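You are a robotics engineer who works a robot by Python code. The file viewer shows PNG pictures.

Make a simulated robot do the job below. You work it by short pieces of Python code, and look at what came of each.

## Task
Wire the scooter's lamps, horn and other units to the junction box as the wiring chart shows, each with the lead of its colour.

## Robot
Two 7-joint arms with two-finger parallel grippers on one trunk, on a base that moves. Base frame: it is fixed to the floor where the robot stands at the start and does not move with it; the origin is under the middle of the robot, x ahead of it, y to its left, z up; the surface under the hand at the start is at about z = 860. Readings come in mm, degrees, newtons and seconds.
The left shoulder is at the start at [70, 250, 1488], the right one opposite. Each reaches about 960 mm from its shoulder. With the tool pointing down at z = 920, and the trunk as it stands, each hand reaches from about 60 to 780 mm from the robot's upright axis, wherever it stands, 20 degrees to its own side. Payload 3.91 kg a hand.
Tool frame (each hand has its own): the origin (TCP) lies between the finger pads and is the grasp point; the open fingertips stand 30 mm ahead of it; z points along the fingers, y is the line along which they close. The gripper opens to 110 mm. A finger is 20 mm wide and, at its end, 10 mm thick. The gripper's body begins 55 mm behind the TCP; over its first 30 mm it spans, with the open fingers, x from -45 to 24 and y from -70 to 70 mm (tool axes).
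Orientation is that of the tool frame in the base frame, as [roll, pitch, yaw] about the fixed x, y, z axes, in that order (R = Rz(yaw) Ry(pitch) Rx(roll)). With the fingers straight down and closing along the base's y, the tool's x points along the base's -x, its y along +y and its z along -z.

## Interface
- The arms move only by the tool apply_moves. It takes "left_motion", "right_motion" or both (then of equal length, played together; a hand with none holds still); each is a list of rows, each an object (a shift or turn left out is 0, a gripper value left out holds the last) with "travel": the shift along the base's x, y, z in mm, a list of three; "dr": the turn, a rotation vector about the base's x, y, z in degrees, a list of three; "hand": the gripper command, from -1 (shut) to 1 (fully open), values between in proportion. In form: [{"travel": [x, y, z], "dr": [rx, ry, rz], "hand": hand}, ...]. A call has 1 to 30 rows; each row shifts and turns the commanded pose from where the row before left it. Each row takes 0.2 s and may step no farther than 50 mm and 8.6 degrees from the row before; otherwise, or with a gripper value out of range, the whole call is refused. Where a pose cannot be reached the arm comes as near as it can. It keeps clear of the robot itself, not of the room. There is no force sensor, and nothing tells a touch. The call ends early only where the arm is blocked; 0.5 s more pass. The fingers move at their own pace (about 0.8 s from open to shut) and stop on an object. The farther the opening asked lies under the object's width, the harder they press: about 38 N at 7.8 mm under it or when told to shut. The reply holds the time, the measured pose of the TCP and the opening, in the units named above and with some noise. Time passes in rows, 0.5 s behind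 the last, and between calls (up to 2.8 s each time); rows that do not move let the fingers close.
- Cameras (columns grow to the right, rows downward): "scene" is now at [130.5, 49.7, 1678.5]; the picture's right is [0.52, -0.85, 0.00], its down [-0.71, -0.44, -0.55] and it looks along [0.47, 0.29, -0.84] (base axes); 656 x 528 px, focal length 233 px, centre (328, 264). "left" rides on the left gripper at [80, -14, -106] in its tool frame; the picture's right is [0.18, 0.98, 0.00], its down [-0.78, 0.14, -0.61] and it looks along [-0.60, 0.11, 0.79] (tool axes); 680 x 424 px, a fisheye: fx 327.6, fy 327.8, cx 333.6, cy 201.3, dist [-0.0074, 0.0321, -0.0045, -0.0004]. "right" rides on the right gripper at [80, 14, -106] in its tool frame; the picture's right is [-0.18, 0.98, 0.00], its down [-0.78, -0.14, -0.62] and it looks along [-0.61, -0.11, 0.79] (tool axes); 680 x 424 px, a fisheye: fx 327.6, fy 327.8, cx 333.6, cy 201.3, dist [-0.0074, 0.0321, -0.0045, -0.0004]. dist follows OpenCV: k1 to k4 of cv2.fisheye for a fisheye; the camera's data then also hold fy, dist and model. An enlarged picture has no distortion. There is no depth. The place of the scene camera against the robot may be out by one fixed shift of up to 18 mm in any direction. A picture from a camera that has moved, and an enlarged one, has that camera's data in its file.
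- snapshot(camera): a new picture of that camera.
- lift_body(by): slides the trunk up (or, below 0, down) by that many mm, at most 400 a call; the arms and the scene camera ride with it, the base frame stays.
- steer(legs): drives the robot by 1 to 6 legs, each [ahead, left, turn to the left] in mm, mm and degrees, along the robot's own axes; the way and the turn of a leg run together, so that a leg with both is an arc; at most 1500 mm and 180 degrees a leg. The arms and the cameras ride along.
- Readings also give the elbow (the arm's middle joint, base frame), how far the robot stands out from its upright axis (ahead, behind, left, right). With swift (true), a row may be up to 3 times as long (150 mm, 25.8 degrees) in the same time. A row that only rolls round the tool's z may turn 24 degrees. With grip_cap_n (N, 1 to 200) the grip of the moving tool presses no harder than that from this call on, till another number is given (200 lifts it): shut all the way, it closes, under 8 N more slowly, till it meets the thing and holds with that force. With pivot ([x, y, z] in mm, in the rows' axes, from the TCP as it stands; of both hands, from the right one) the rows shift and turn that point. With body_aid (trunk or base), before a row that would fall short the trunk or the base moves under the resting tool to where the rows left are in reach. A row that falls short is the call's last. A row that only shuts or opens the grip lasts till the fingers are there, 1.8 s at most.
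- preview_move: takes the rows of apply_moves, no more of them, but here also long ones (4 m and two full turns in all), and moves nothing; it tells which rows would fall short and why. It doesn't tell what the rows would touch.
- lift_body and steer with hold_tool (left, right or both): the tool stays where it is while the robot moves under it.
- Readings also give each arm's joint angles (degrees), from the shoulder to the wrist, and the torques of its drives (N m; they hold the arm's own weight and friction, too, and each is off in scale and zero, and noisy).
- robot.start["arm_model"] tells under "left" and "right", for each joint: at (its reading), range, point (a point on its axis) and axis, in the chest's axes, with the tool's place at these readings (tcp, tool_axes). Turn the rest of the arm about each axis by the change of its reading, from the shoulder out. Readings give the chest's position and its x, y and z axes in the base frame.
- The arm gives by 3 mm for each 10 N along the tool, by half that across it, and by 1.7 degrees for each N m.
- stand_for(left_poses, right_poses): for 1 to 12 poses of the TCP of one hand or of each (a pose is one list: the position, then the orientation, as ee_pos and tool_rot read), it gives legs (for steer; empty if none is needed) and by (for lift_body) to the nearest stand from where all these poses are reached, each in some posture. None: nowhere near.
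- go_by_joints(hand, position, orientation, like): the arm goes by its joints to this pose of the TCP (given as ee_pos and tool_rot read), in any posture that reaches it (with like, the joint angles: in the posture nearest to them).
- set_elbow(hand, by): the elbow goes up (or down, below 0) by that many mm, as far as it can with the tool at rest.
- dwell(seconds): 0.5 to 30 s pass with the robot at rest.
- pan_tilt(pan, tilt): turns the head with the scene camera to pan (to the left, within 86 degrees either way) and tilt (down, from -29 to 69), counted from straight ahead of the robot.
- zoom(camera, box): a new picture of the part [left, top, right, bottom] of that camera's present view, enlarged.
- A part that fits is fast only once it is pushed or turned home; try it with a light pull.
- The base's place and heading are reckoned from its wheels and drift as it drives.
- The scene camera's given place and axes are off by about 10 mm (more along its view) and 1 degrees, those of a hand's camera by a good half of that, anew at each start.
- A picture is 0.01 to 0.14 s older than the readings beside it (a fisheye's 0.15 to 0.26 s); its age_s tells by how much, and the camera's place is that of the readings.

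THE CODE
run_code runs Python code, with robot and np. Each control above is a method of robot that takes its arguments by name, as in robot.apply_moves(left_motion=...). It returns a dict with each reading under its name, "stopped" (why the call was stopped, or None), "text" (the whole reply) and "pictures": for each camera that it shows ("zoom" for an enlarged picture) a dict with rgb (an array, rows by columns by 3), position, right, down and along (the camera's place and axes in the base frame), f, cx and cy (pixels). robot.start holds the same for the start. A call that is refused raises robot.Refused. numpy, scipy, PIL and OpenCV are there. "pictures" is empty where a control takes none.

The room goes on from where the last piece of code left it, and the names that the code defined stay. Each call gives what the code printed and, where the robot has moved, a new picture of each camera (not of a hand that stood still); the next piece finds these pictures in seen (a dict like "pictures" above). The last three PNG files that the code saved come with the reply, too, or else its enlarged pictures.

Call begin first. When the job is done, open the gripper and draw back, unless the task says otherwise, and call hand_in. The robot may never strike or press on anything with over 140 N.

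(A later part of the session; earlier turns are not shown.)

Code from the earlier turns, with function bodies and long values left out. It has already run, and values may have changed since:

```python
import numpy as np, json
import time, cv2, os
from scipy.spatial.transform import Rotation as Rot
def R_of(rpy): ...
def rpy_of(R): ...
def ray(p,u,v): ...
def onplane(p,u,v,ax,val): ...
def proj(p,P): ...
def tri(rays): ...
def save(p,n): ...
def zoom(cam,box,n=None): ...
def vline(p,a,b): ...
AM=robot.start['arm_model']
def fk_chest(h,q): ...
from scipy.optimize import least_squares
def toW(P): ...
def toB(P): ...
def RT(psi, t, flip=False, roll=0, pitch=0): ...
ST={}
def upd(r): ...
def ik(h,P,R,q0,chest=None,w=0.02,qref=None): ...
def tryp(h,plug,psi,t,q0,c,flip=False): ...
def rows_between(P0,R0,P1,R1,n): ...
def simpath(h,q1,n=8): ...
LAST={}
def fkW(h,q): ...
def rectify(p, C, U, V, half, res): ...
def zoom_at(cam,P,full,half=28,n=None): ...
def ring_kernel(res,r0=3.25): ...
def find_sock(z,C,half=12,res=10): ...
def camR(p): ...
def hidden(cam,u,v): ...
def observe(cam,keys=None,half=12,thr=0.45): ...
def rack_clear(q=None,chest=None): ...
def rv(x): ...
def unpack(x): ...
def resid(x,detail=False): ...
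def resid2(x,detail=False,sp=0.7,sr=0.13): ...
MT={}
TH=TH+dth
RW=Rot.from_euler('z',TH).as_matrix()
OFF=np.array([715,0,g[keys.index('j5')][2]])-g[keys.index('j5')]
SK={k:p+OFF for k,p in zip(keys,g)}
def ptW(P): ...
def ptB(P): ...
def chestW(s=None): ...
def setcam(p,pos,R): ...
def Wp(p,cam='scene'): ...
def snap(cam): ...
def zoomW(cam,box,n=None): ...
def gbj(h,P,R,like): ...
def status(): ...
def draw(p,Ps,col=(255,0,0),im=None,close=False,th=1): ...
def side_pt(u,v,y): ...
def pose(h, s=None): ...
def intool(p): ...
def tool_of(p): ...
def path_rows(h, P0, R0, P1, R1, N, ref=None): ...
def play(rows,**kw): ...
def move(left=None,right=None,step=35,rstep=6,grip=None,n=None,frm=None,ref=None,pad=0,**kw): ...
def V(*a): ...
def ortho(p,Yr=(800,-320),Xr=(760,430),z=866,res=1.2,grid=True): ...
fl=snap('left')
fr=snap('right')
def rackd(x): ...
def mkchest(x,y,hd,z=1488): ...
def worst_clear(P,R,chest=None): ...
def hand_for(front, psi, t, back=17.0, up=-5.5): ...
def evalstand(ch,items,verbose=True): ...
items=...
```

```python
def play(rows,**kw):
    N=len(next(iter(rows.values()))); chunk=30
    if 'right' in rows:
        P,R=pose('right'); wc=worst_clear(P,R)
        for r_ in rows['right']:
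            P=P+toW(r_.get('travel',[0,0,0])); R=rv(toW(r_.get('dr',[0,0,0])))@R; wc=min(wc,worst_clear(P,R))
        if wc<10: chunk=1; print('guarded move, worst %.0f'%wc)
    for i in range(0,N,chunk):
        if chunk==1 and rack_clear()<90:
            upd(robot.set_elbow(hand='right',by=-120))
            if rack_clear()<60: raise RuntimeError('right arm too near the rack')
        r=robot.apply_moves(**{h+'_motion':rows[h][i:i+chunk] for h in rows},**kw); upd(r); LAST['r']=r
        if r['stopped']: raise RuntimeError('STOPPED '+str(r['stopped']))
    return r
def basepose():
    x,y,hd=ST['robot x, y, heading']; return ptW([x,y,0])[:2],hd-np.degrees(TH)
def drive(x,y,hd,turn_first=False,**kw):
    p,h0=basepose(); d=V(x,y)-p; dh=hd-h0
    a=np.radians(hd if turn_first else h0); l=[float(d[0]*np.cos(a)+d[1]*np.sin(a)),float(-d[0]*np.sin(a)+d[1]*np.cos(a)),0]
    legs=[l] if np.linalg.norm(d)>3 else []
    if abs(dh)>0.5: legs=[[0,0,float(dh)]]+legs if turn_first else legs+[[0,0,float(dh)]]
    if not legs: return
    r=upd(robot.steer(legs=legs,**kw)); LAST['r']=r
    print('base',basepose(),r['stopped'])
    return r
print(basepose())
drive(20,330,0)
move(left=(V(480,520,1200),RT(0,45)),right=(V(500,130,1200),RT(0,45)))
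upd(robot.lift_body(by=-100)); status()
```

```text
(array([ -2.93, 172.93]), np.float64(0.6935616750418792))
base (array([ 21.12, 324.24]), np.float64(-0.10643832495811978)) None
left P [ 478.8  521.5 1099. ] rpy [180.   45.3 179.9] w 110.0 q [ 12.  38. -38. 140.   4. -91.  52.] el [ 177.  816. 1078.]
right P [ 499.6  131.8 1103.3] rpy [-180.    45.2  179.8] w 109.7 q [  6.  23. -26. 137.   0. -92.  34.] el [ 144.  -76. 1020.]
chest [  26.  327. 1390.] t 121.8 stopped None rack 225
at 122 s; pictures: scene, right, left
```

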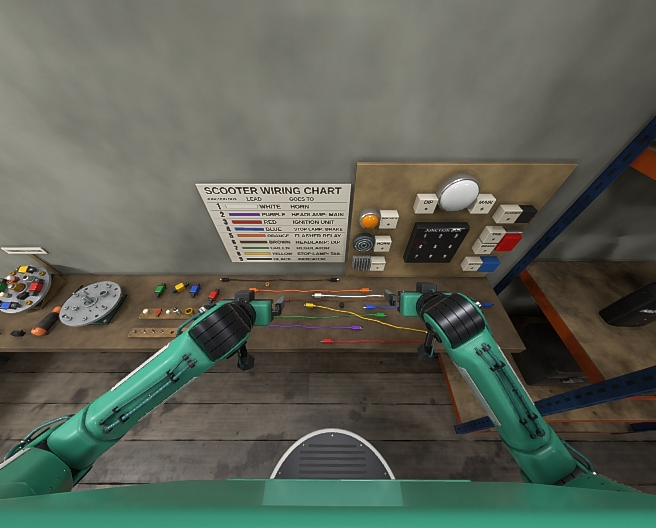

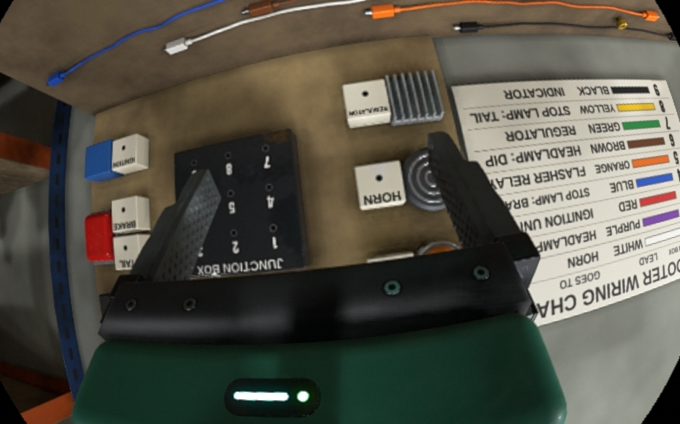

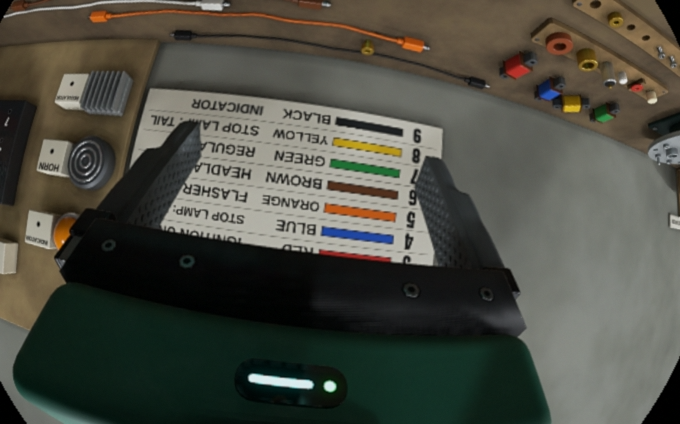

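```python
def pnp(f,obs,sp=2.0,sr=0.5):
    R0_=camR(f);p0=f['position'];Q=np.array([SK[o[0]] for o in obs]);ab=np.array([o[1:3] for o in obs])
    def res(x):
        R=rv(x[3:])@R0_;X=(Q-p0-x[:3])@R
        e=(X[:,:2]/X[:,2:]-ab)*(X[:,2]**2/np.linalg.norm(X,axis=1))[:,None]
        return np.r_[e.ravel()/0.03,x[:3]/sp,x[3:]/sr]
    s=least_squares(res,np.zeros(6)); s=least_squares(res,s.x,loss='soft_l1',f_scale=3)
    return p0+s.x[:3],rv(s.x[3:])@R0_,s.x,np.hypot(*(s.fun[:-6].reshape(-1,2).T))*0.03
USED=set()
def blocked_by_hand(cam,f,P):
    # does the line of sight cross the fingers or body of this hand
    tP,tR=tool_of(f);a=MT[cam]['tf'];b=tR.T@(P-tP);w=ST[cam+'_gripper_width']/2
    x=a+(b-a)*np.linspace(0,1,400)[:,None]
    fing=(np.abs(x[:,0])<14)&(x[:,2]<33)&(x[:,2]>-60)&(np.abs(x[:,1])<w+np.where(x[:,2]<0,18,13))&(np.abs(x[:,1])>(w-3 if w>12 else -1))
    body=(x[:,0]<25)&(x[:,0]>-45)&(x[:,2]<-51)&(np.abs(x[:,1])<72)
    return bool(fing.any() or body.any())
def locate(cam,nmax=6,half=10,sp=2.0,sr=0.5,first=None,verbose=True):
    f=snap(cam); cand=[]
    for k in SK:
        if k in USED: continue
        u,v=proj(f,SK[k])[0]
        if 30<u<650 and 14<v<330 and (SK[k]-f['position'])@f['along']>0 and not blocked_by_hand(cam,f,SK[k]): cand.append(k)
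    obs=[];got=[]
    while cand and len(obs)<nmax:
        if first in cand: k=first
        elif not got: k=min(cand,key=lambda k:np.linalg.norm(SK[k]-f['position']))
        else: k=max(cand,key=lambda k:min(np.linalg.norm(SK[k]-SK[g]) for g in got)-0.35*np.linalg.norm(SK[k]-f['position']))
        cand.remove(k); z=zoom_at(cam,SK[k],f)
        Q,sc,r0,im=find_sock(z,SK[k],half=half)
        if sc>0.85:
            uv=proj(z,Q)[0];obs.append((k,(uv[0]-z['cx'])/z['f'],(uv[1]-z['cy'])/z['f'],sc));got.append(k)
    if not obs: print('no sockets seen'); return None,f,[]
    p,R,x,e=pnp(f,obs,sp,sr)
    if verbose: print(cam,'pnp',got,'d',x,'res',e)
    return setcam(f,p,R),f,obs
def rebase(g,f):
    # shift W so that reading-based camera f lands on the measured g (x, y, yaw only)
    global TH,RW,OFF
    yaw=Rot.from_matrix(camR(g)@camR(f).T).as_rotvec()[2]
    pb=ptB(f['position']); TH=TH-yaw; RW=Rot.from_euler('z',TH).as_matrix()
    OFF=np.r_[(g['position']-toW(pb))[:2],OFF[2]]
    print('rebase: yaw %.2f'%np.degrees(yaw),'shift',g['position']-f['position'])
g,f,obs=locate('right',half=16,sp=10,sr=1.5); rebase(g,f)
PV=[]
for P,R in [((590,-20,1000),RT(0,35)),((600,20,970),RT(-40,40)),((585,0,1060),RT(-5,22))]:
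    move(right=(V(*P),R)); g,f,obs=locate('right',nmax=5)
    z=zoom_at('right',V(654,-42,866),g,half=45); z=setcam(z,g['position'],camR(g)); PV.append(z)
status()
for i,z in enumerate(PV): save(z,f'p{i}.png')
```

```text
right pnp ['horn', 'ign', 'j2', 'j7', 'reg', 'brake'] d [ 1.96  2.26 -0.39 -0.05  0.06  0.11] res [0.01 0.01 0.01 0.01 0.01 0.01]
rebase: yaw 0.11 shift [ 1.96  2.26 -0.39]
guarded move, worst -5
right pnp ['reg'] d [-0.83  1.24 -0.01  0.11  0.08  0.51] res [0.]
guarded move, worst -7
right pnp ['ign'] d [-0.5  -0.33 -0.12  0.02  0.05 -0.24] res [0.]
guarded move, worst 1
right pnp ['j7', 'reg', 'j9', 'j8'] d [-0.19 -1.85 -1.86  0.01  0.22 -0.06] res [0.01 0.   0.   0.  ]
left P [ 480.6  522.7 1099. ] rpy [179.8  45.1 179.8] w 110.0 q [ 12.  38. -38. 140.   4. -91.  52.] el [ 180.  817. 1078.]
right P [ 584.7    1.2 1058.2] rpy [-179.6   21.9  175.2] w 109.7 q [  16.   26.   -9.  114.   24. -102.   22.] el [ 211. -101. 1049.]
chest [  30.  326. 1388.] t 136.6 stopped None rack 178
at 137 s; pictures: scene, right, p0.png, p1.png, p2.png
```

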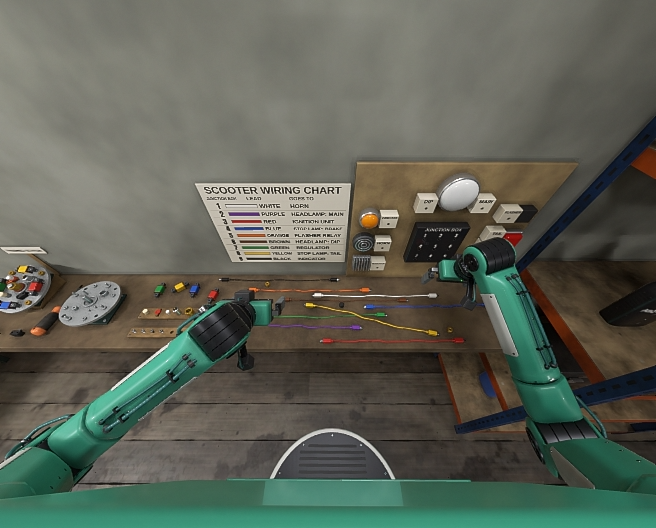

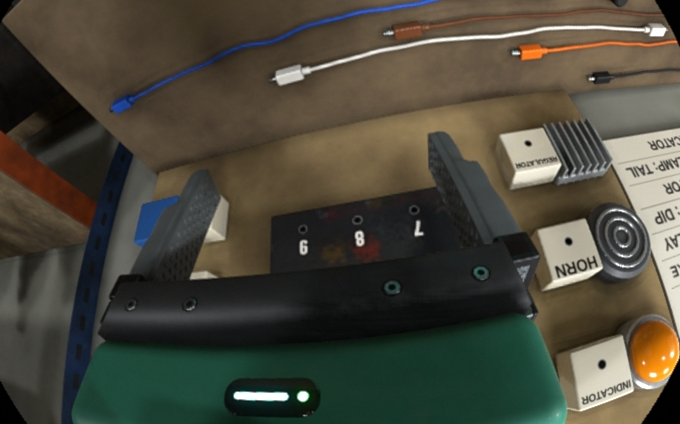

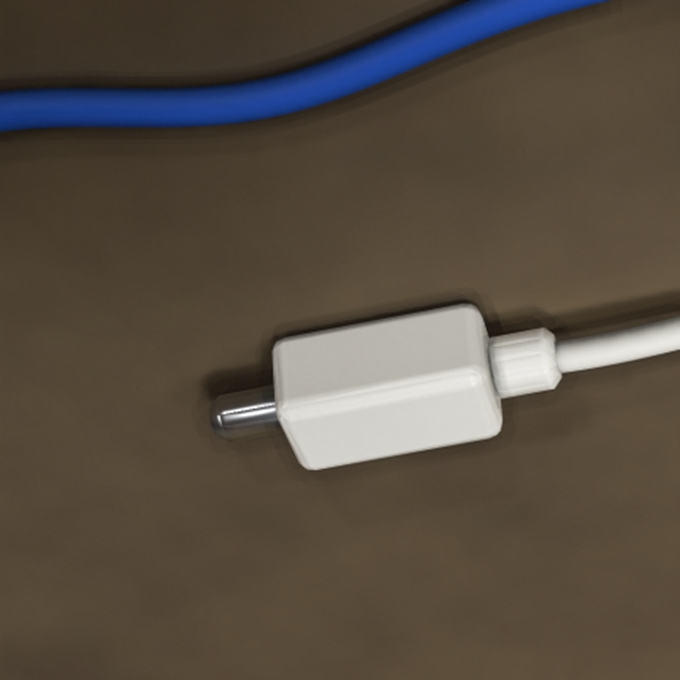

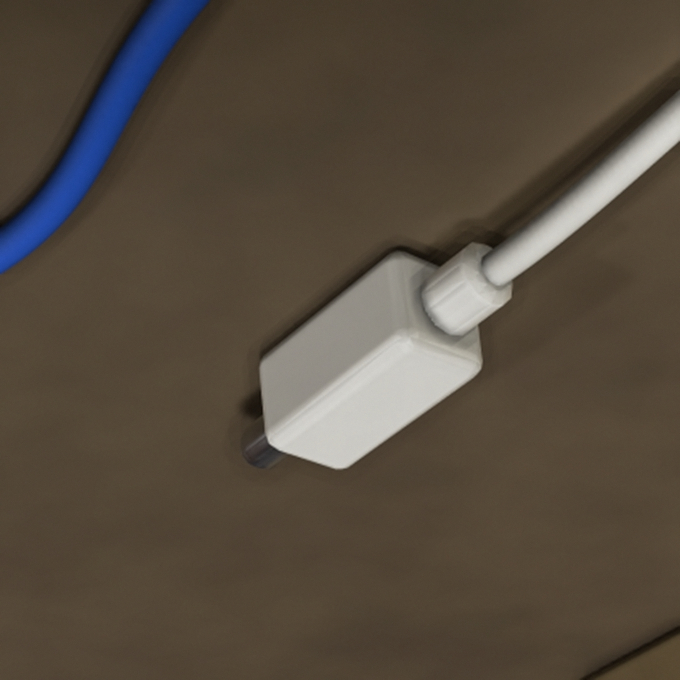

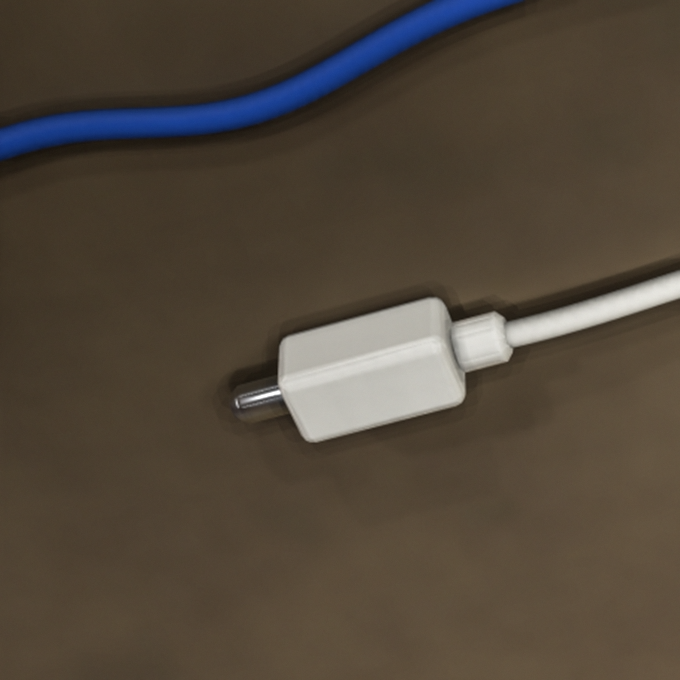

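```python
DIM=dict(L=26.,W=14.,H=14.,r=1.5,pl=9.,pr=2.5,rl=8.,rr=4.2)
_o=[(np.cos(a)*np.cos(b),np.cos(a)*np.sin(b),np.sin(a)) for a in np.linspace(0,np.pi/2,5) for b in np.linspace(0,np.pi/2,5)]
OCT=np.array(_o); SG=np.array([[a,b,c] for a in(-1,1) for b in(-1,1) for c in(-1,1)],float)
def box_pts(D):
    hs=V(D['L']/2,D['W']/2,D['H']/2)-D['r']
    return ((SG*hs)[:,None,:]+SG[:,None,:]*OCT[None]*D['r']).reshape(-1,3)+V(-D['L']/2,0,0)
def cyl_pts(x0,x1,r):
    a=np.linspace(0,2*np.pi,20,endpoint=False)
    return np.array([[x,r*np.cos(t),r*np.sin(t)] for x in(x0,x1) for t in a])
def pin_pts(D):
    return np.vstack([cyl_pts(0,D['pl']-D['pr'],D['pr'])]+[cyl_pts(*(2*[D['pl']-D['pr']+D['pr']*np.sin(b)]),D['pr']*np.cos(b)) for b in(0.5,1.0,1.5)])
def hull(p,P): return cv2.convexHull(proj(p,P).astype(np.float32))[:,0,:].astype(float)
def mask_of(p,P,grow=0):
    m=np.zeros(p['rgb'].shape[:2],np.uint8); cv2.fillConvexPoly(m,np.round((hull(p,P)-0.5)*16).astype(np.int32),1,8,4)
    if grow>0: m=cv2.dilate(m,cv2.getStructuringElement(cv2.MORPH_ELLIPSE,(2*grow+1,)*2))
    if grow<0: m=cv2.erode(m,cv2.getStructuringElement(cv2.MORPH_ELLIPSE,(-2*grow+1,)*2))
    return m
def feat(p):
    if 'F' not in p:
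        a=cv2.GaussianBlur(p['rgb'].astype(np.float32),(0,0),0.8)+6; s=a.sum(2)
        p['F']=np.dstack([(a[...,0]-a[...,1])/s*5,(a[...,0]+a[...,1]-2*a[...,2])/s*2.9,np.log(s)*0.6]).astype(np.float32)
    return p['F']
def samples(H,sp=6):
    Hc=np.vstack([H,H[:1]]);seg=np.diff(Hc,axis=0);ln=np.hypot(*seg.T);cs=np.r_[0,np.cumsum(ln)]
    s=np.arange(sp/2,cs[-1],sp);i=np.searchsorted(cs,s,side='right')-1
    q=Hc[i]+seg[i]*((s-cs[i])/ln[i])[:,None];n=np.stack([seg[i,1],-seg[i,0]],1)/ln[i,None]
    n*=np.sign(((q-H.mean(0))*n).sum(1))[:,None]; return q,n
def edges(p,F0,Rp,D,rng,excl=None):
    B=box_pts(D)@Rp.T+F0; q,n=samples(hull(p,B))
    ex=mask_of(p,cyl_pts(-D['L'],-D['L']-D['rl']-3,D['rr'])@Rp.T+F0,5)
    if (p['position']-F0)@Rp[:,0]>-40: ex|=mask_of(p,pin_pts(D)@Rp.T+F0,4)
    if excl is not None: ex|=excl
    Hh,Ww=ex.shape; ok=(q[:,0]>5)&(q[:,0]<Ww-5)&(q[:,1]>5)&(q[:,1]<Hh-5); q,n=q[ok],n[ok]
    ok=ex[q[:,1].astype(int),q[:,0].astype(int)]==0; q,n=q[ok],n[ok]
    F=feat(p); inner=mask_of(p,B,-max(3,int(rng*0.8)))>0
    if inner.sum()<50: inner=mask_of(p,B,-3)>0
    col=np.median(F[inner],0)
    t=np.arange(-rng-4,rng+4.01,0.5); X=q[:,None,:]+t[None,:,None]*n[:,None,:]-0.5
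    pr=cv2.remap(F,X[...,0].astype(np.float32),X[...,1].astype(np.float32),cv2.INTER_LINEAR,borderMode=cv2.BORDER_REPLICATE)
    rgb=cv2.remap(p['rgb'].astype(np.float32),X[...,0].astype(np.float32),X[...,1].astype(np.float32),cv2.INTER_LINEAR,borderMode=cv2.BORDER_REPLICATE)
    d=np.linalg.norm(pr-col,axis=2); d=np.minimum(d,1.3)
    k=4; g=(d[:,2*k:]-d[:,:-2*k]); tt=t[k:-k]; g=g*np.exp(-0.5*(tt/(rng*1.3))**2)
    j=g.argmax(1); w=g.max(1)
    # refine on the plain colour gradient
    gg=np.linalg.norm(rgb[:,2:]-rgb[:,:-2],axis=2); off=[]
    for i,jj in enumerate(j):
        c=jj+k-1; lo,hi=max(c-4,0),min(c+5,gg.shape[1]); ww=gg[i,lo:hi]**2+1e-6
        off.append((t[1:-1][lo:hi]*ww).sum()/ww.sum())
    ok=w>0.04
    return (q+np.array(off)[:,None]*n)[ok],n[ok],np.clip(w[ok]/0.25,0,1)
def sil_res(p,F0,Rp,D,E):
    q,n,w=E; uv=proj(p,box_pts(D)@Rp.T+F0)
    return ((uv@n.T).max(0)-(q*n).sum(1))*w
def overlay(p,F0,Rp,D=None,E=None,im=None):
    D=D or DIM; im=np.ascontiguousarray(p['rgb']).copy() if im is None else im
    for P,c in((box_pts(D),(255,0,255)),(pin_pts(D),(0,255,255)),(cyl_pts(-D['L'],-D['L']-D['rl'],D['rr']),(0,255,255))):
        cv2.polylines(im,[np.round((hull(p,P@Rp.T+F0)-0.5)*16).astype(np.int32)],True,c,1,cv2.LINE_AA,4)
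    if E is not None:
        for a in E[0]: cv2.circle(im,(int(a[0]),int(a[1])),1,(0,255,0),-1)
    return im
def Rp_of(psi,pitch=0,roll=0): return Rot.from_euler('xyz',[roll,pitch,psi],degrees=True).as_matrix()
C0,e=tri([ray(PV[0],388,387),ray(PV[1],370,360),ray(PV[2],372,370)]); print(C0,e)
x=np.r_[C0+V(0,-13,0),-90,0,0,26,14,14,1.5,np.zeros(9)]
def parts(x):
    D=dict(DIM,L=x[6],W=x[7],H=x[8],r=x[9]); vs=[setcam(z,z['position']+x[10+3*i:13+3*i],camR(z)) for i,z in enumerate(PV)]
    return x[:3],Rp_of(*x[3:6]),D,vs
for z in PV: feat(z)
for rng in(20,12,6,3,3):
    F0,Rp,D,vs=parts(x); Es=[edges(z,F0,Rp,D,rng) for z in vs]
    def res(x):
        F0,Rp,D,vs=parts(x)
        return np.r_[np.concatenate([sil_res(z,F0,Rp,D,E) for z,E in zip(vs,Es)]),x[10:16]/1.0,x[16:]/0.1,x[4:6]/0.1]
    s=least_squares(res,x,loss='cauchy',f_scale=max(rng/6,0.7),x_scale='jac'); x=s.x
print(x,np.median(np.abs(s.fun)))
F0,Rp,D,vs=parts(x)
save(np.hstack([overlay(z,F0,Rp,D,E)[200:520,170:610] for z,E in zip(vs,Es)]),'a.png')
```

```text
[654.36 -39.5  867.51] [0.9503273119685663, 0.4500072000015489, 1.1926328155683368]
[654.16 -53.6  866.79 -90.38  -0.51  -0.02  26.05  12.08  11.84   1.95  -4.29  -0.94   1.64  -1.08  -0.1   -0.27   0.     0.    -0.  ] 0.17631111642580777
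at 137 s; pictures: a.png
```

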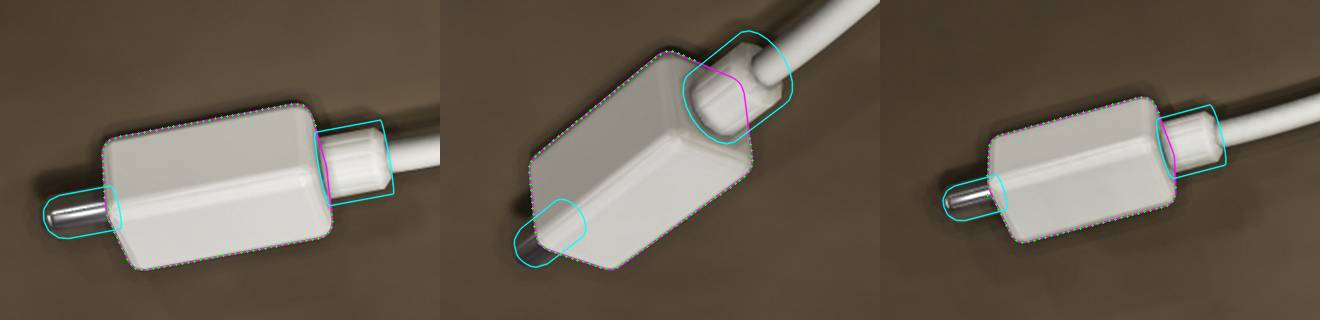

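```python
DIM.update(L=26.,W=12.,H=12.,r=1.9,pl=9.,pr=2.4,rl=8.,rr=3.8); ZP=866.7; TILT=48
def hand_for(front,psi,t=None,back=17.,up=-4.8):
    t=TILT if t is None else t
    R=RT(psi,t); a=V(np.cos(np.radians(psi)),np.sin(np.radians(psi)),0)
    return np.array(front,float)-a*back+V(0,0,up)-R@V(10,0,30),R
move(right=(V(520,60,1100),RT(0,40)))
sc=snap('scene'); zs=zoomW('scene',[200,230,520,390]); save(ortho(zs),'a.png')
for ch in [(26,327,0,1390),(40,220,0,1390),(60,230,0,1330),(40,260,-10,1390)]:
    print(ch); evalstand(mkchest(*ch),[('left',(617,420,ZP),85),('right',(512,-18,ZP),-100),('right',(580,0,ZP+100),0),('left',(600,330,ZP+100),0)])
```

```text
guarded move, worst -8
(26, 327, 0, 1390)
   left (617, 420, 866.7) 85 err 0 margin 7 worst nan [  29.  -16.  -30.   52.  -41. -107.  114.]
   right (512, -18, 866.7) -100 err 0 margin 6 worst 139 [   9.   -0.  -11.   86.  -46. -109.  100.]
   right (580, 0, 966.7) 0 err 0 margin 25 worst -8 [ -7.  29.  -8. 119.  11. -59.  23.]
   left (600, 330, 966.7) 0 err 0 margin 22 worst nan [  8.  -1. -38. 105. -25. -74.  39.]
(40, 220, 0, 1390)
   left (617, 420, 866.7) 85 err 0 margin 10 worst nan [  21.   -7.  -24.   69.  -44. -105.  103.]
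   right (512, -18, 866.7) -100 err 0 margin 3 worst 106 [   9.  -10.  -15.   83.  -54. -112.  105.]
   right (580, 0, 966.7) 0 err 0 margin 23 worst -67 [ -5.  20. -19. 121.  -5. -66.  29.]
   left (600, 330, 966.7) 0 err 0 margin 29 worst nan [  2.   9. -30. 115. -16. -71.  33.]
(60, 230, 0, 1330)
   left (617, 420, 866.7) 85 err 0 margin 3 worst nan [  18.   -9.  -23.   80.  -50. -112.   95.]
   right (512, -18, 866.7) -100 err 0 margin 3 worst 84 [   5.  -16.  -10.   95.  -65. -112.   92.]
   right (580, 0, 966.7) 0 err 0 margin 13 worst -75 [ -4.  21. -17. 131.  -1. -76.  27.]
   left (600, 330, 966.7) 0 err 0 margin 21 worst nan [  4.   8. -32. 123. -16. -81.  32.]
(40, 260, -10, 1390)
   left (617, 420, 866.7) 85 err 0 margin 6 worst nan [  17.   -5.  -18.   75.  -45. -109.  104.]
   right (512, -18, 866.7) -100 err 0 margin 4 worst 133 [  14.   -9.  -24.   77.  -48. -111.  105.]
   right (580, 0, 966.7) 0 err 0 margin 29 worst -41 [  3.  19. -25. 115.   2. -64.  23.]
   left (600, 330, 966.7) 0 err 0 margin 25 worst nan [ -3.  10. -26. 119. -21. -74.  38.]
at 140 s; pictures: scene, right, a.png
```

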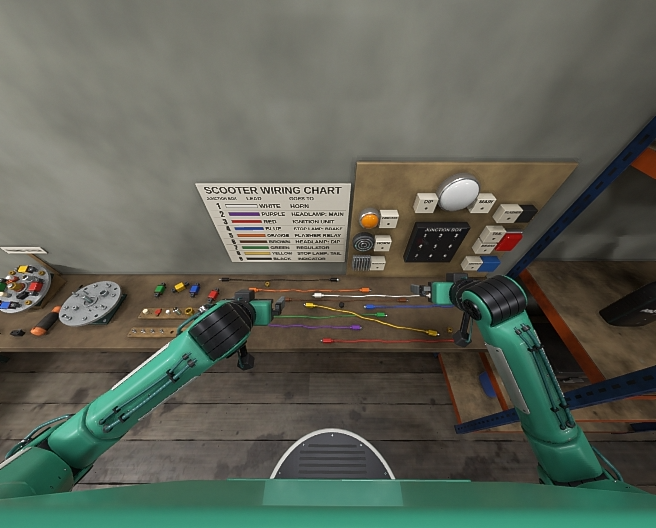

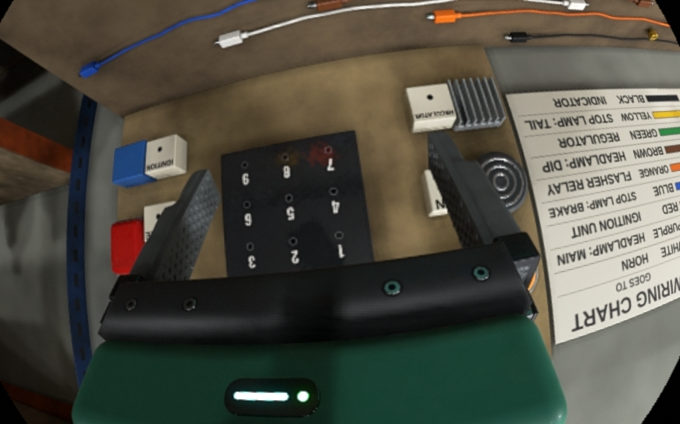

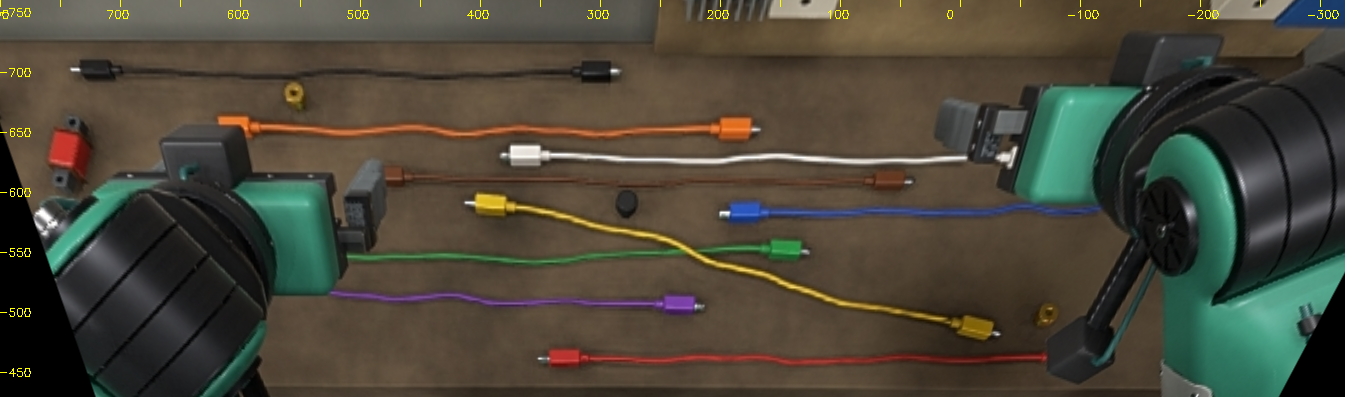

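```python
def G(w): return 2*w/110-1
P,R=hand_for((512,-18,ZP+110),-100)
move(right=(P,R),grip={'right':G(30)},rstep=7); status()
zs=zoomW('scene',[350,170,530,290]); im=np.ascontiguousarray(zs['rgb']).copy()
for k in SK:
    u,v=proj(zs,SK[k])[0]; cv2.circle(im,(int(u),int(v)),2,(0,255,0),-1)
save(im,'a.png')
```

```text
guarded move, worst -9
left P [ 481.4  526.3 1098.6] rpy [179.9  45.1 179.9] w 110.0 q [ 12.  38. -38. 140.   4. -91.  52.] el [ 181.  815. 1078.]
right P [517.6  15.4 999.3] rpy [179.7  48.5  80. ] w 29.9 q [  11.  -10.   -2.  101.  -62. -111.   79.] el [ 185.  146. 1004.]
chest [  27.  330. 1389.] t 151.4 stopped None rack 281
at 151 s; pictures: scene, right, a.png
```

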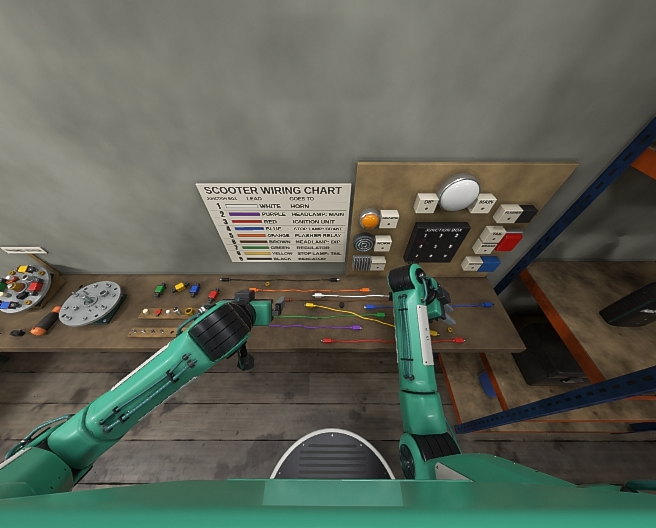

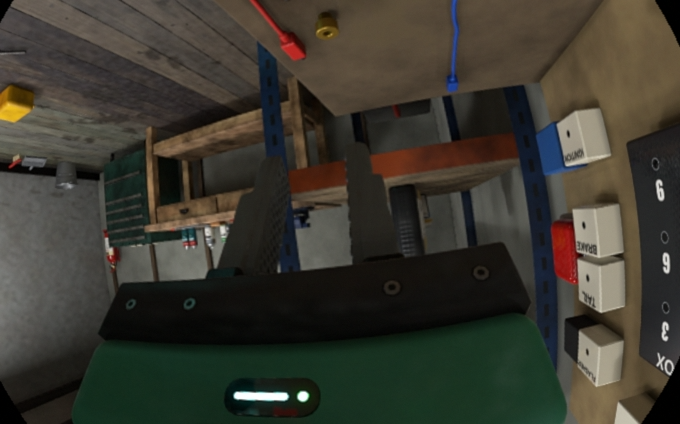

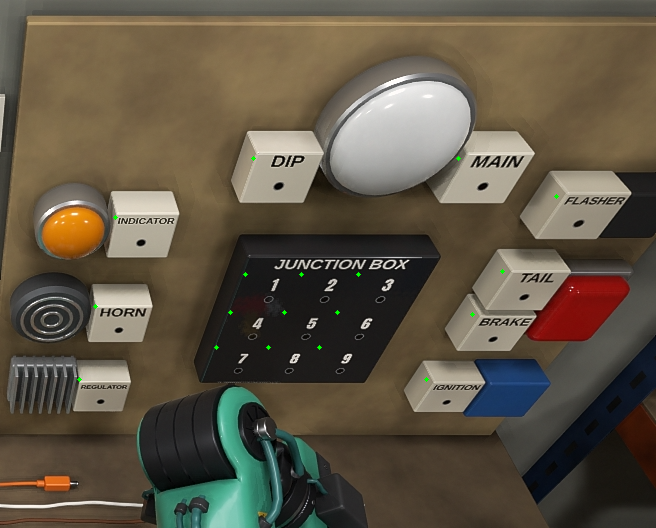

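```python
man=dict(dip=(278.5,186.5),main=(483.5,186.5),flash=(581,222),ind=(141.5,243),horn=(119,330),reg=(100,399),tail=(524.5,297.5),brake=(493,339.5),ign=(446.5,402.5),j1=(269,299.5),j2=(325,299.5),j3=(381.5,299.5),j7=(238.5,371),j8=(289.5,371),j9=(341,371))
ob=[(k,(u-zs['cx'])/zs['f'],(v-zs['cy'])/zs['f'],1) for k,(u,v) in man.items()]
def res(x):
    g=setcam(zs,zs['position']+camR(zs)@x[:3],camR(zs)@rv(x[3:6]))
    return np.r_[(proj(g,[SK[k] for k in man])-np.array(list(man.values()))).ravel()/0.5,x[:3]/15,x[3:]/1.2]
s=least_squares(res,np.zeros(6)); SCAL=s.x; print(SCAL,np.abs(s.fun[:-6]).max())
_Wp=Wp
def Wp(p,cam='scene'):
    q=_Wp(p,cam)
    if cam=='scene': q=setcam(q,q['position']+camR(q)@SCAL[:3],camR(q)@rv(SCAL[3:]))
    return q
COL=dict(yellow=(215,180,20),green=(30,140,60),red=(190,30,30),blue=(30,70,190),white=(205,205,200),purple=(120,45,170),orange=(230,100,20),brown=(105,58,35),black=(30,30,32))
def colfeat(c):
    a=V(*c)+6;s=a.sum();return V((a[0]-a[1])/s*5,(a[0]+a[1]-2*a[2])/s*2.9,np.log(s)*0.6)
def coarse(z,F0,Rp,color,rad):
    # image shift that best lays the box on pixels of its colour
    F=feat(z); d=(F-colfeat(COL[color]).astype(np.float32))*np.float32([1,1,1.0 if color in('white','black') else 0.4])
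    L=np.exp(-0.5*(np.linalg.norm(d,axis=2)/0.35)**2).astype(np.float32)
    B=box_pts(DIM)@Rp.T+F0; m=mask_of(z,B); o=mask_of(z,B,14)-m
    ys,xs=np.where(m+o); y0,y1,x0,x1=ys.min(),ys.max()+1,xs.min(),xs.max()+1
    K=(m/m.sum()-0.7*o/o.sum())[y0:y1,x0:x1].astype(np.float32)
    Lp=cv2.copyMakeBorder(L,rad,rad,rad,rad,cv2.BORDER_CONSTANT,value=0)
    s=cv2.matchTemplate(Lp[y0:y1+2*rad,x0:x1+2*rad],K,cv2.TM_CCORR); j,i=np.unravel_index(s.argmax(),s.shape)
    return V(i-rad,j-rad),float(s.max())
def fit_bench(z,F0,psi,color,rad=130,sz=1.5,excl=None,sang=0.5):
    Rp=Rp_of(psi); F0=np.array(F0,float)
    for it in range(2 if rad else 0):
        c=F0+Rp@V(-13,0,0); sh,sc=coarse(z,F0,Rp,color,rad if it==0 else 30)
        F0=F0+onplane(z,*(proj(z,c)[0]+sh),2,c[2])-c
    x=np.r_[F0,psi,0,0]; z0=F0[2]
    for rng in(14,10,7,4,3):
        E=edges(z,x[:3],Rp_of(*x[3:]),DIM,rng,excl)
        s=least_squares(lambda x:np.r_[sil_res(z,x[:3],Rp_of(*x[3:]),DIM,E)*0.5,(x[2]-z0)/sz,(x[3]-psi)/10,x[4:]/sang],x,loss='cauchy',f_scale=max(rng/8,0.5),x_scale='jac'); x=s.x
    rr=np.abs(s.fun[:-4])*2
    return x,E,(len(rr),float(np.median(rr)),float((rr<1.2).mean()))
def crop(im,z,C,half=(170,150)):
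    u,v=proj(z,C)[0]; u=int(np.clip(u,half[0],im.shape[1]-half[0]));v=int(np.clip(v,half[1],im.shape[0]-half[1]))
    return im[v-half[1]:v+half[1],u-half[0]:u+half[0]][::-1,::-1]
P,R=hand_for((512,-18,ZP+35),-100)
move(right=(P,R)); 
f=snap('right'); z=zoom_at('right',V(514,-5,ZP),f,half=48)
x,E,qual=fit_bench(z,V(512,-18,ZP),-100,'yellow'); print(x,qual)
save(overlay(z,x[:3],Rp_of(*x[3:]),E=E)[::-1,::-1],'a.png'); status()
```

```text
[-18.88 -13.43  -4.22   0.45  -0.17  -0.25] 4.139761444252258
[ 508.86   -5.82  864.36 -103.59   -0.02    0.75] (126, 0.2819013247680928, 0.9841269841269841)
left P [ 481.5  526.3 1098.5] rpy [179.9  45.1 179.9] w 110.0 q [ 12.  38. -38. 140.   4. -91.  52.] el [ 181.  815. 1078.]
right P [517.7  13.6 924.3] rpy [-179.8   47.9   80.2] w 29.9 q [   8.  -10.    0.   92.  -59. -104.   88.] el [172. 146. 999.]
chest [  27.  330. 1389.] t 152.4 stopped None rack 279
at 152 s; pictures: scene, right, a.png
```

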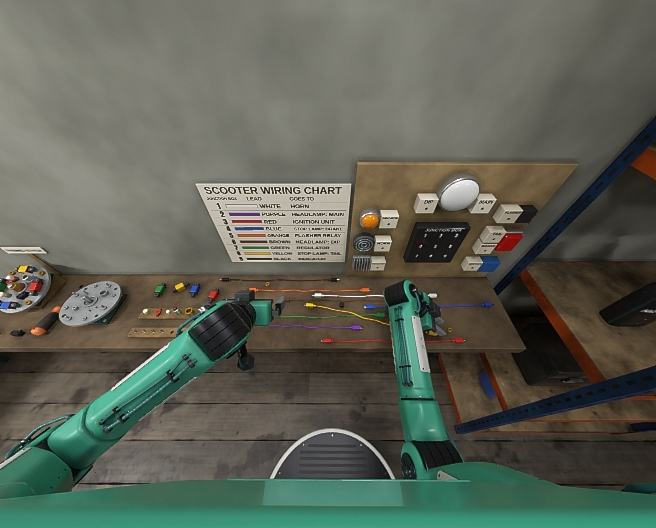

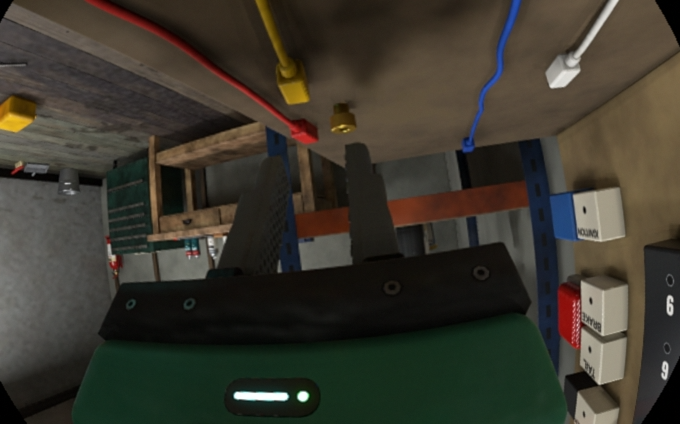

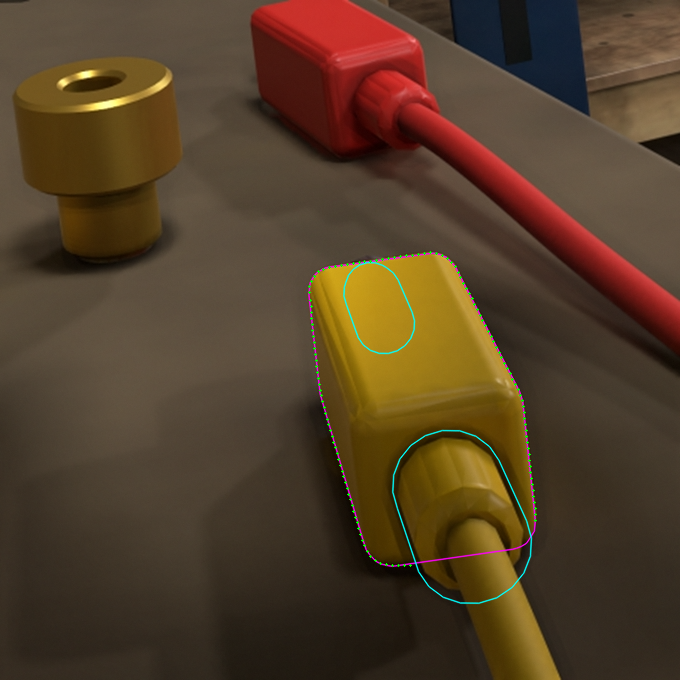

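```python
_edges=edges
def edges(p,F0,Rp,D,rng,excl=None):
    q,n,w=_edges(p,F0,Rp,D,rng,excl)
    if p['cam'] not in MT or len(q)==0: return q,n,w
    tP,tR=tool_of(p); wd=ST[p['cam']+'_gripper_width']/2
    keep=np.ones(len(q),bool)
    for qq in(q-n*3,q+n*3):
        d=np.c_[(qq[:,0]-p['cx'])/p['f'],(qq[:,1]-p['cy'])/p['f'],np.ones(len(q))]@camR(p).T; d/=np.linalg.norm(d,axis=1)[:,None]
        dist=np.linalg.norm(F0-p['position']); t=np.arange(dist-70,dist+5,0.5)
        X=p['position']+d[:,None,:]*t[None,:,None]
        b=np.abs((X-F0)@Rp-V(-D['L']/2,0,0))-(V(D['L'],D['W'],D['H'])/2-D['r']); sd=np.linalg.norm(np.maximum(b,0),axis=2)
        j=(sd<sd.min(1,keepdims=True)+0.05).argmax(1); Y=(X-tP)@tR
        fing=(np.abs(Y[...,0])<10.6)&(Y[...,2]<30.6)&(np.abs(Y[...,1])>max(wd,5.6)-0.3)&(np.abs(Y[...,1])<wd+11)
        keep&=~(fing&(np.arange(len(t))[None]<=j[:,None])).any(1)
    return q[keep],n[keep],w[keep]
def look_bench(h,F0,psi,color,rad=40,**kw):
    f=snap(h); z=zoom_at(h,np.array(F0)+Rp_of(psi)@V(-13,0,0),f,half=44)
    x,E,qual=fit_bench(z,F0,psi,color,rad=rad,**kw)
    im=overlay(z,x[:3],Rp_of(*x[3:]),E=E)
    tP,tR=tool_of(z); apex=Rp_of(x[3]).T@(tP+tR@V(10,0,30)-x[:3]); dy=np.degrees(np.arctan2(-tR[0,1],tR[1,1]))-x[3]
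    print(h,color,'plug',x,'qual',np.round(qual,2),'apex rel',apex,'dyaw %.1f'%((dy+180)%360-180))
    return x,z,crop(im,z,x[:3]+Rp_of(x[3])@V(-13,0,0),(220,220))
def go_rel(h,z,x,dz,step=12,grip=None,**kw):
    P,R=hand_for(x[:3]+V(0,0,dz),x[3],**kw)
    return move(**{h:(P,R)},frm={h:tool_of(z)},step=step,grip=grip and {h:grip},pad=1)
ims=[]
go_rel('right',z,x,14,grip=G(22))
x,z,im=look_bench('right',x[:3],x[3],'yellow'); ims.append(im)
go_rel('right',z,x,3,step=6)
x,z,im=look_bench('right',x[:3],x[3],'yellow'); ims.append(im)
save(np.hstack(ims),'a.png')
```

```text
right yellow plug [ 510.7    -6.51  867.5  -103.79    0.08    0.28] qual [116.     0.16   0.98] apex rel [-17.24   0.8    6.6 ] dyaw 0.3
right yellow plug [ 509.55   -5.28  867.48 -103.97   -0.24   -0.04] qual [108.     0.25   0.94] apex rel [-16.61  -1.31  -2.14] dyaw -0.1
at 154 s; pictures: scene, right, a.png
```

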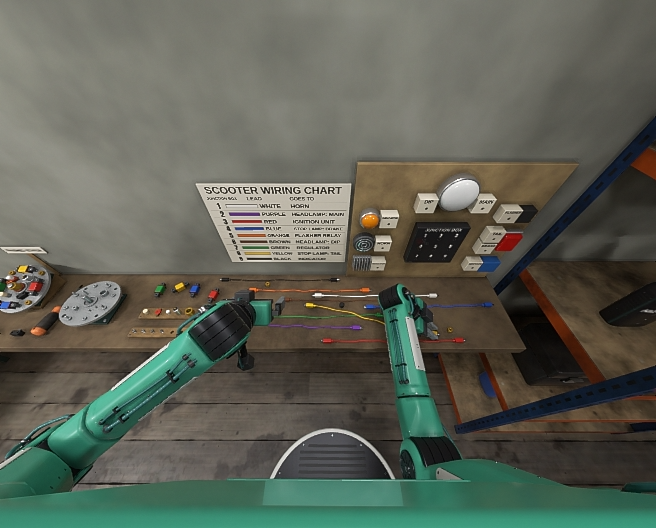

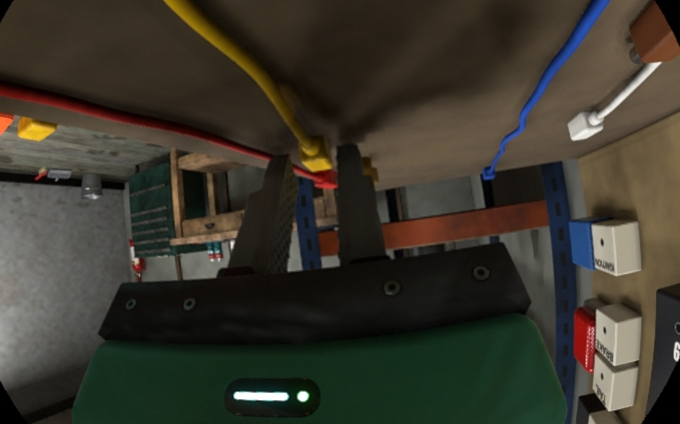

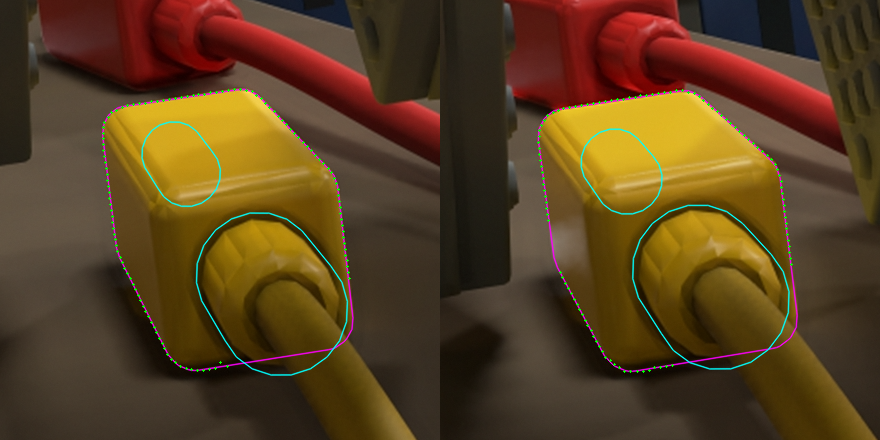

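```python
ims=[]
go_rel('right',z,x,0,step=3)
x,z,im=look_bench('right',x[:3],x[3],'yellow',rad=0); ims.append(im)
def grip(h,g,rows=2,**kw): return play({h:[{'hand':g}]+[{} for _ in range(rows)]},**kw)
HOLD={}
def look_hand(h,color,free=False):
    f=snap(h); F0,Rp=HOLD[h]['F'],HOLD[h]['R']
    z=intool(zoom_at(h,F0+Rp@V(-13,0,0),intool(f),half=44))
    Rn=RT(0,HOLD[h]['t']).T  # plug axes in tool frame at zero pitch
    x=np.r_[F0,HOLD[h].get('ang',np.zeros(3))]; x0=x.copy()
    if free:
        c=F0+Rp@V(-13,0,0); sh,sc=coarse(z,F0,Rp,color,90); o,d=ray(z,*(proj(z,c)[0]+sh)); x[:3]+=o+d*np.linalg.norm(c-o)-c
    for rng in(12,8,5,4,3):
        E=edges(z,x[:3],Rn@Rp_of(*x[3:]),DIM,rng)
        s=least_squares(lambda x:np.r_[sil_res(z,x[:3],Rn@Rp_of(*x[3:]),DIM,E)*0.5,(x[:3]-x0[:3])/V(3,1.5,3),x[3]/0.7,(x[4]-x0[4])/6,x[5]/0.7],x,loss='cauchy',f_scale=max(rng/8,0.5),x_scale='jac'); x=s.x
    rr=np.abs(s.fun[:-6])*2; Rp=Rn@Rp_of(*x[3:])
    HOLD[h].update(F=x[:3],R=Rp,ang=x[3:],color=color)
    print(h,color,'in hand: front rel apex',Rn.T@(x[:3]-V(10,0,30)),'yaw,pitch,roll',x[3:],'tip',Rn.T@(x[:3]+Rp@V(9,0,0)-V(10,0,30)),'qual',len(rr),round(float(np.median(rr)),2),round(float((rr<1.2).mean()),2),'w',ST[h+'_gripper_width'])
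    return crop(overlay(z,x[:3],Rp,E=E),z,x[:3]+Rp@V(-13,0,0),(220,220))
def close_on(h,z,x,color,t=None):
    tP,tR=tool_of(z); F=tR.T@(x[:3]-tP); F[1]=0; t=t or TILT
    HOLD[h]=dict(F=F,R=RT(0,t).T,t=t)
    grip(h,-1,rows=3)
    return look_hand(h,color)
apex=Rp_of(x[3]).T@(tool_of(z)[0]+tool_of(z)[1]@V(10,0,30)-x[:3])
if -5.6<apex[2]<-4.0 and abs(apex[1])<1.5: ims.append(close_on('right',z,x,'yellow'))
save(np.hstack(ims),'a.png')
```

```text
right yellow plug [ 509.47   -5.93  868.27 -103.79   -0.28   -0.08] qual [110.     0.2    0.99] apex rel [-17.31   0.24  -4.22] dyaw -0.3
right yellow in hand: front rel apex [16.25 -0.47  5.55] yaw,pitch,roll [-0.34  0.03  0.33] tip [25.25 -0.52  5.54] qual 40 0.37 0.72 w 10.9
at 156 s; pictures: scene, right, a.png
```

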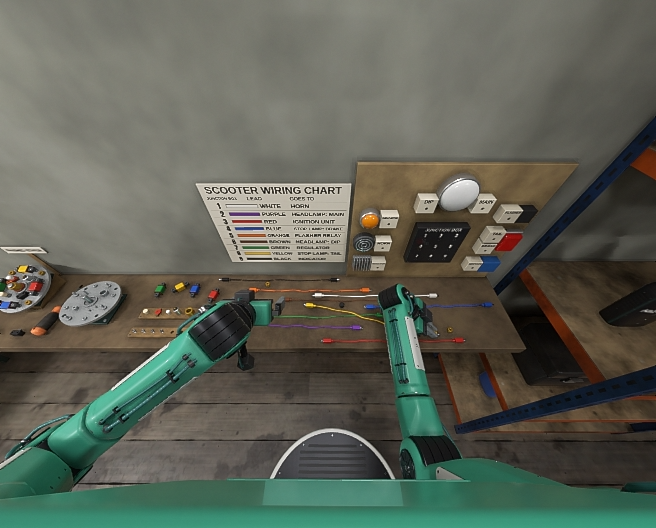

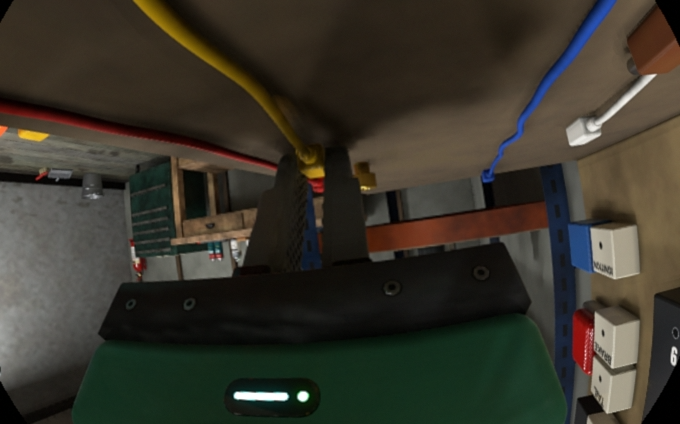

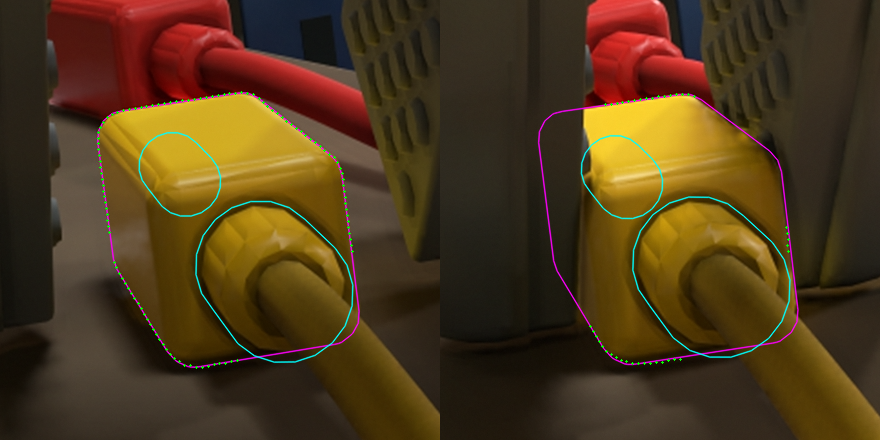

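```python
def hp(h,front,psi,pitch=0,roll=0):
    R=Rp_of(psi,pitch,roll)@HOLD[h]['R'].T; return V(*front)-R@HOLD[h]['F'],R
def plug_now(h,tp=None):
    P,R=tp or pose(h); return P+R@HOLD[h]['F'], rpy_of(R@HOLD[h]['R'])
def mp(left=None,right=None,**kw):
    # move held plugs: (front,psi[,pitch]) ; straight path of the plug itself
    tg={h:hp(h,*t) for h,t in(('left',left),('right',right)) if t is not None}
    return move(**tg,ref=V(0,0,25),**kw)
mp(right=((512,6,ZP+45),-102),step=15)
mp(right=((545,45,ZP+120),-20),step=20,rstep=6)
status(); im=look_hand('right','yellow'); save(im,'a.png')
zs=zoomW('scene',[270,240,470,370],'b.png')
```

```text
left P [ 481.5  526.  1098.5] rpy [179.9  45.1 179.9] w 110.0 q [ 12.  38. -38. 140.   4. -91.  52.] el [ 176.  816. 1076.]
right P [ 514.8   55.3 1007.6] rpy [-179.4   48.1  161. ] w 10.9 q [ -6.  19. -17. 126. -16. -77.  43.] el [  72.  -47. 1007.]
chest [  27.  328. 1388.] t 160.9 stopped None rack 287
right yellow in hand: front rel apex [17.44 -0.51  5.33] yaw,pitch,roll [-0.11  0.35  0.18] tip [26.44 -0.53  5.28] qual 38 0.21 0.95 w 10.9
at 161 s; pictures: scene, right, a.png, b.png
```

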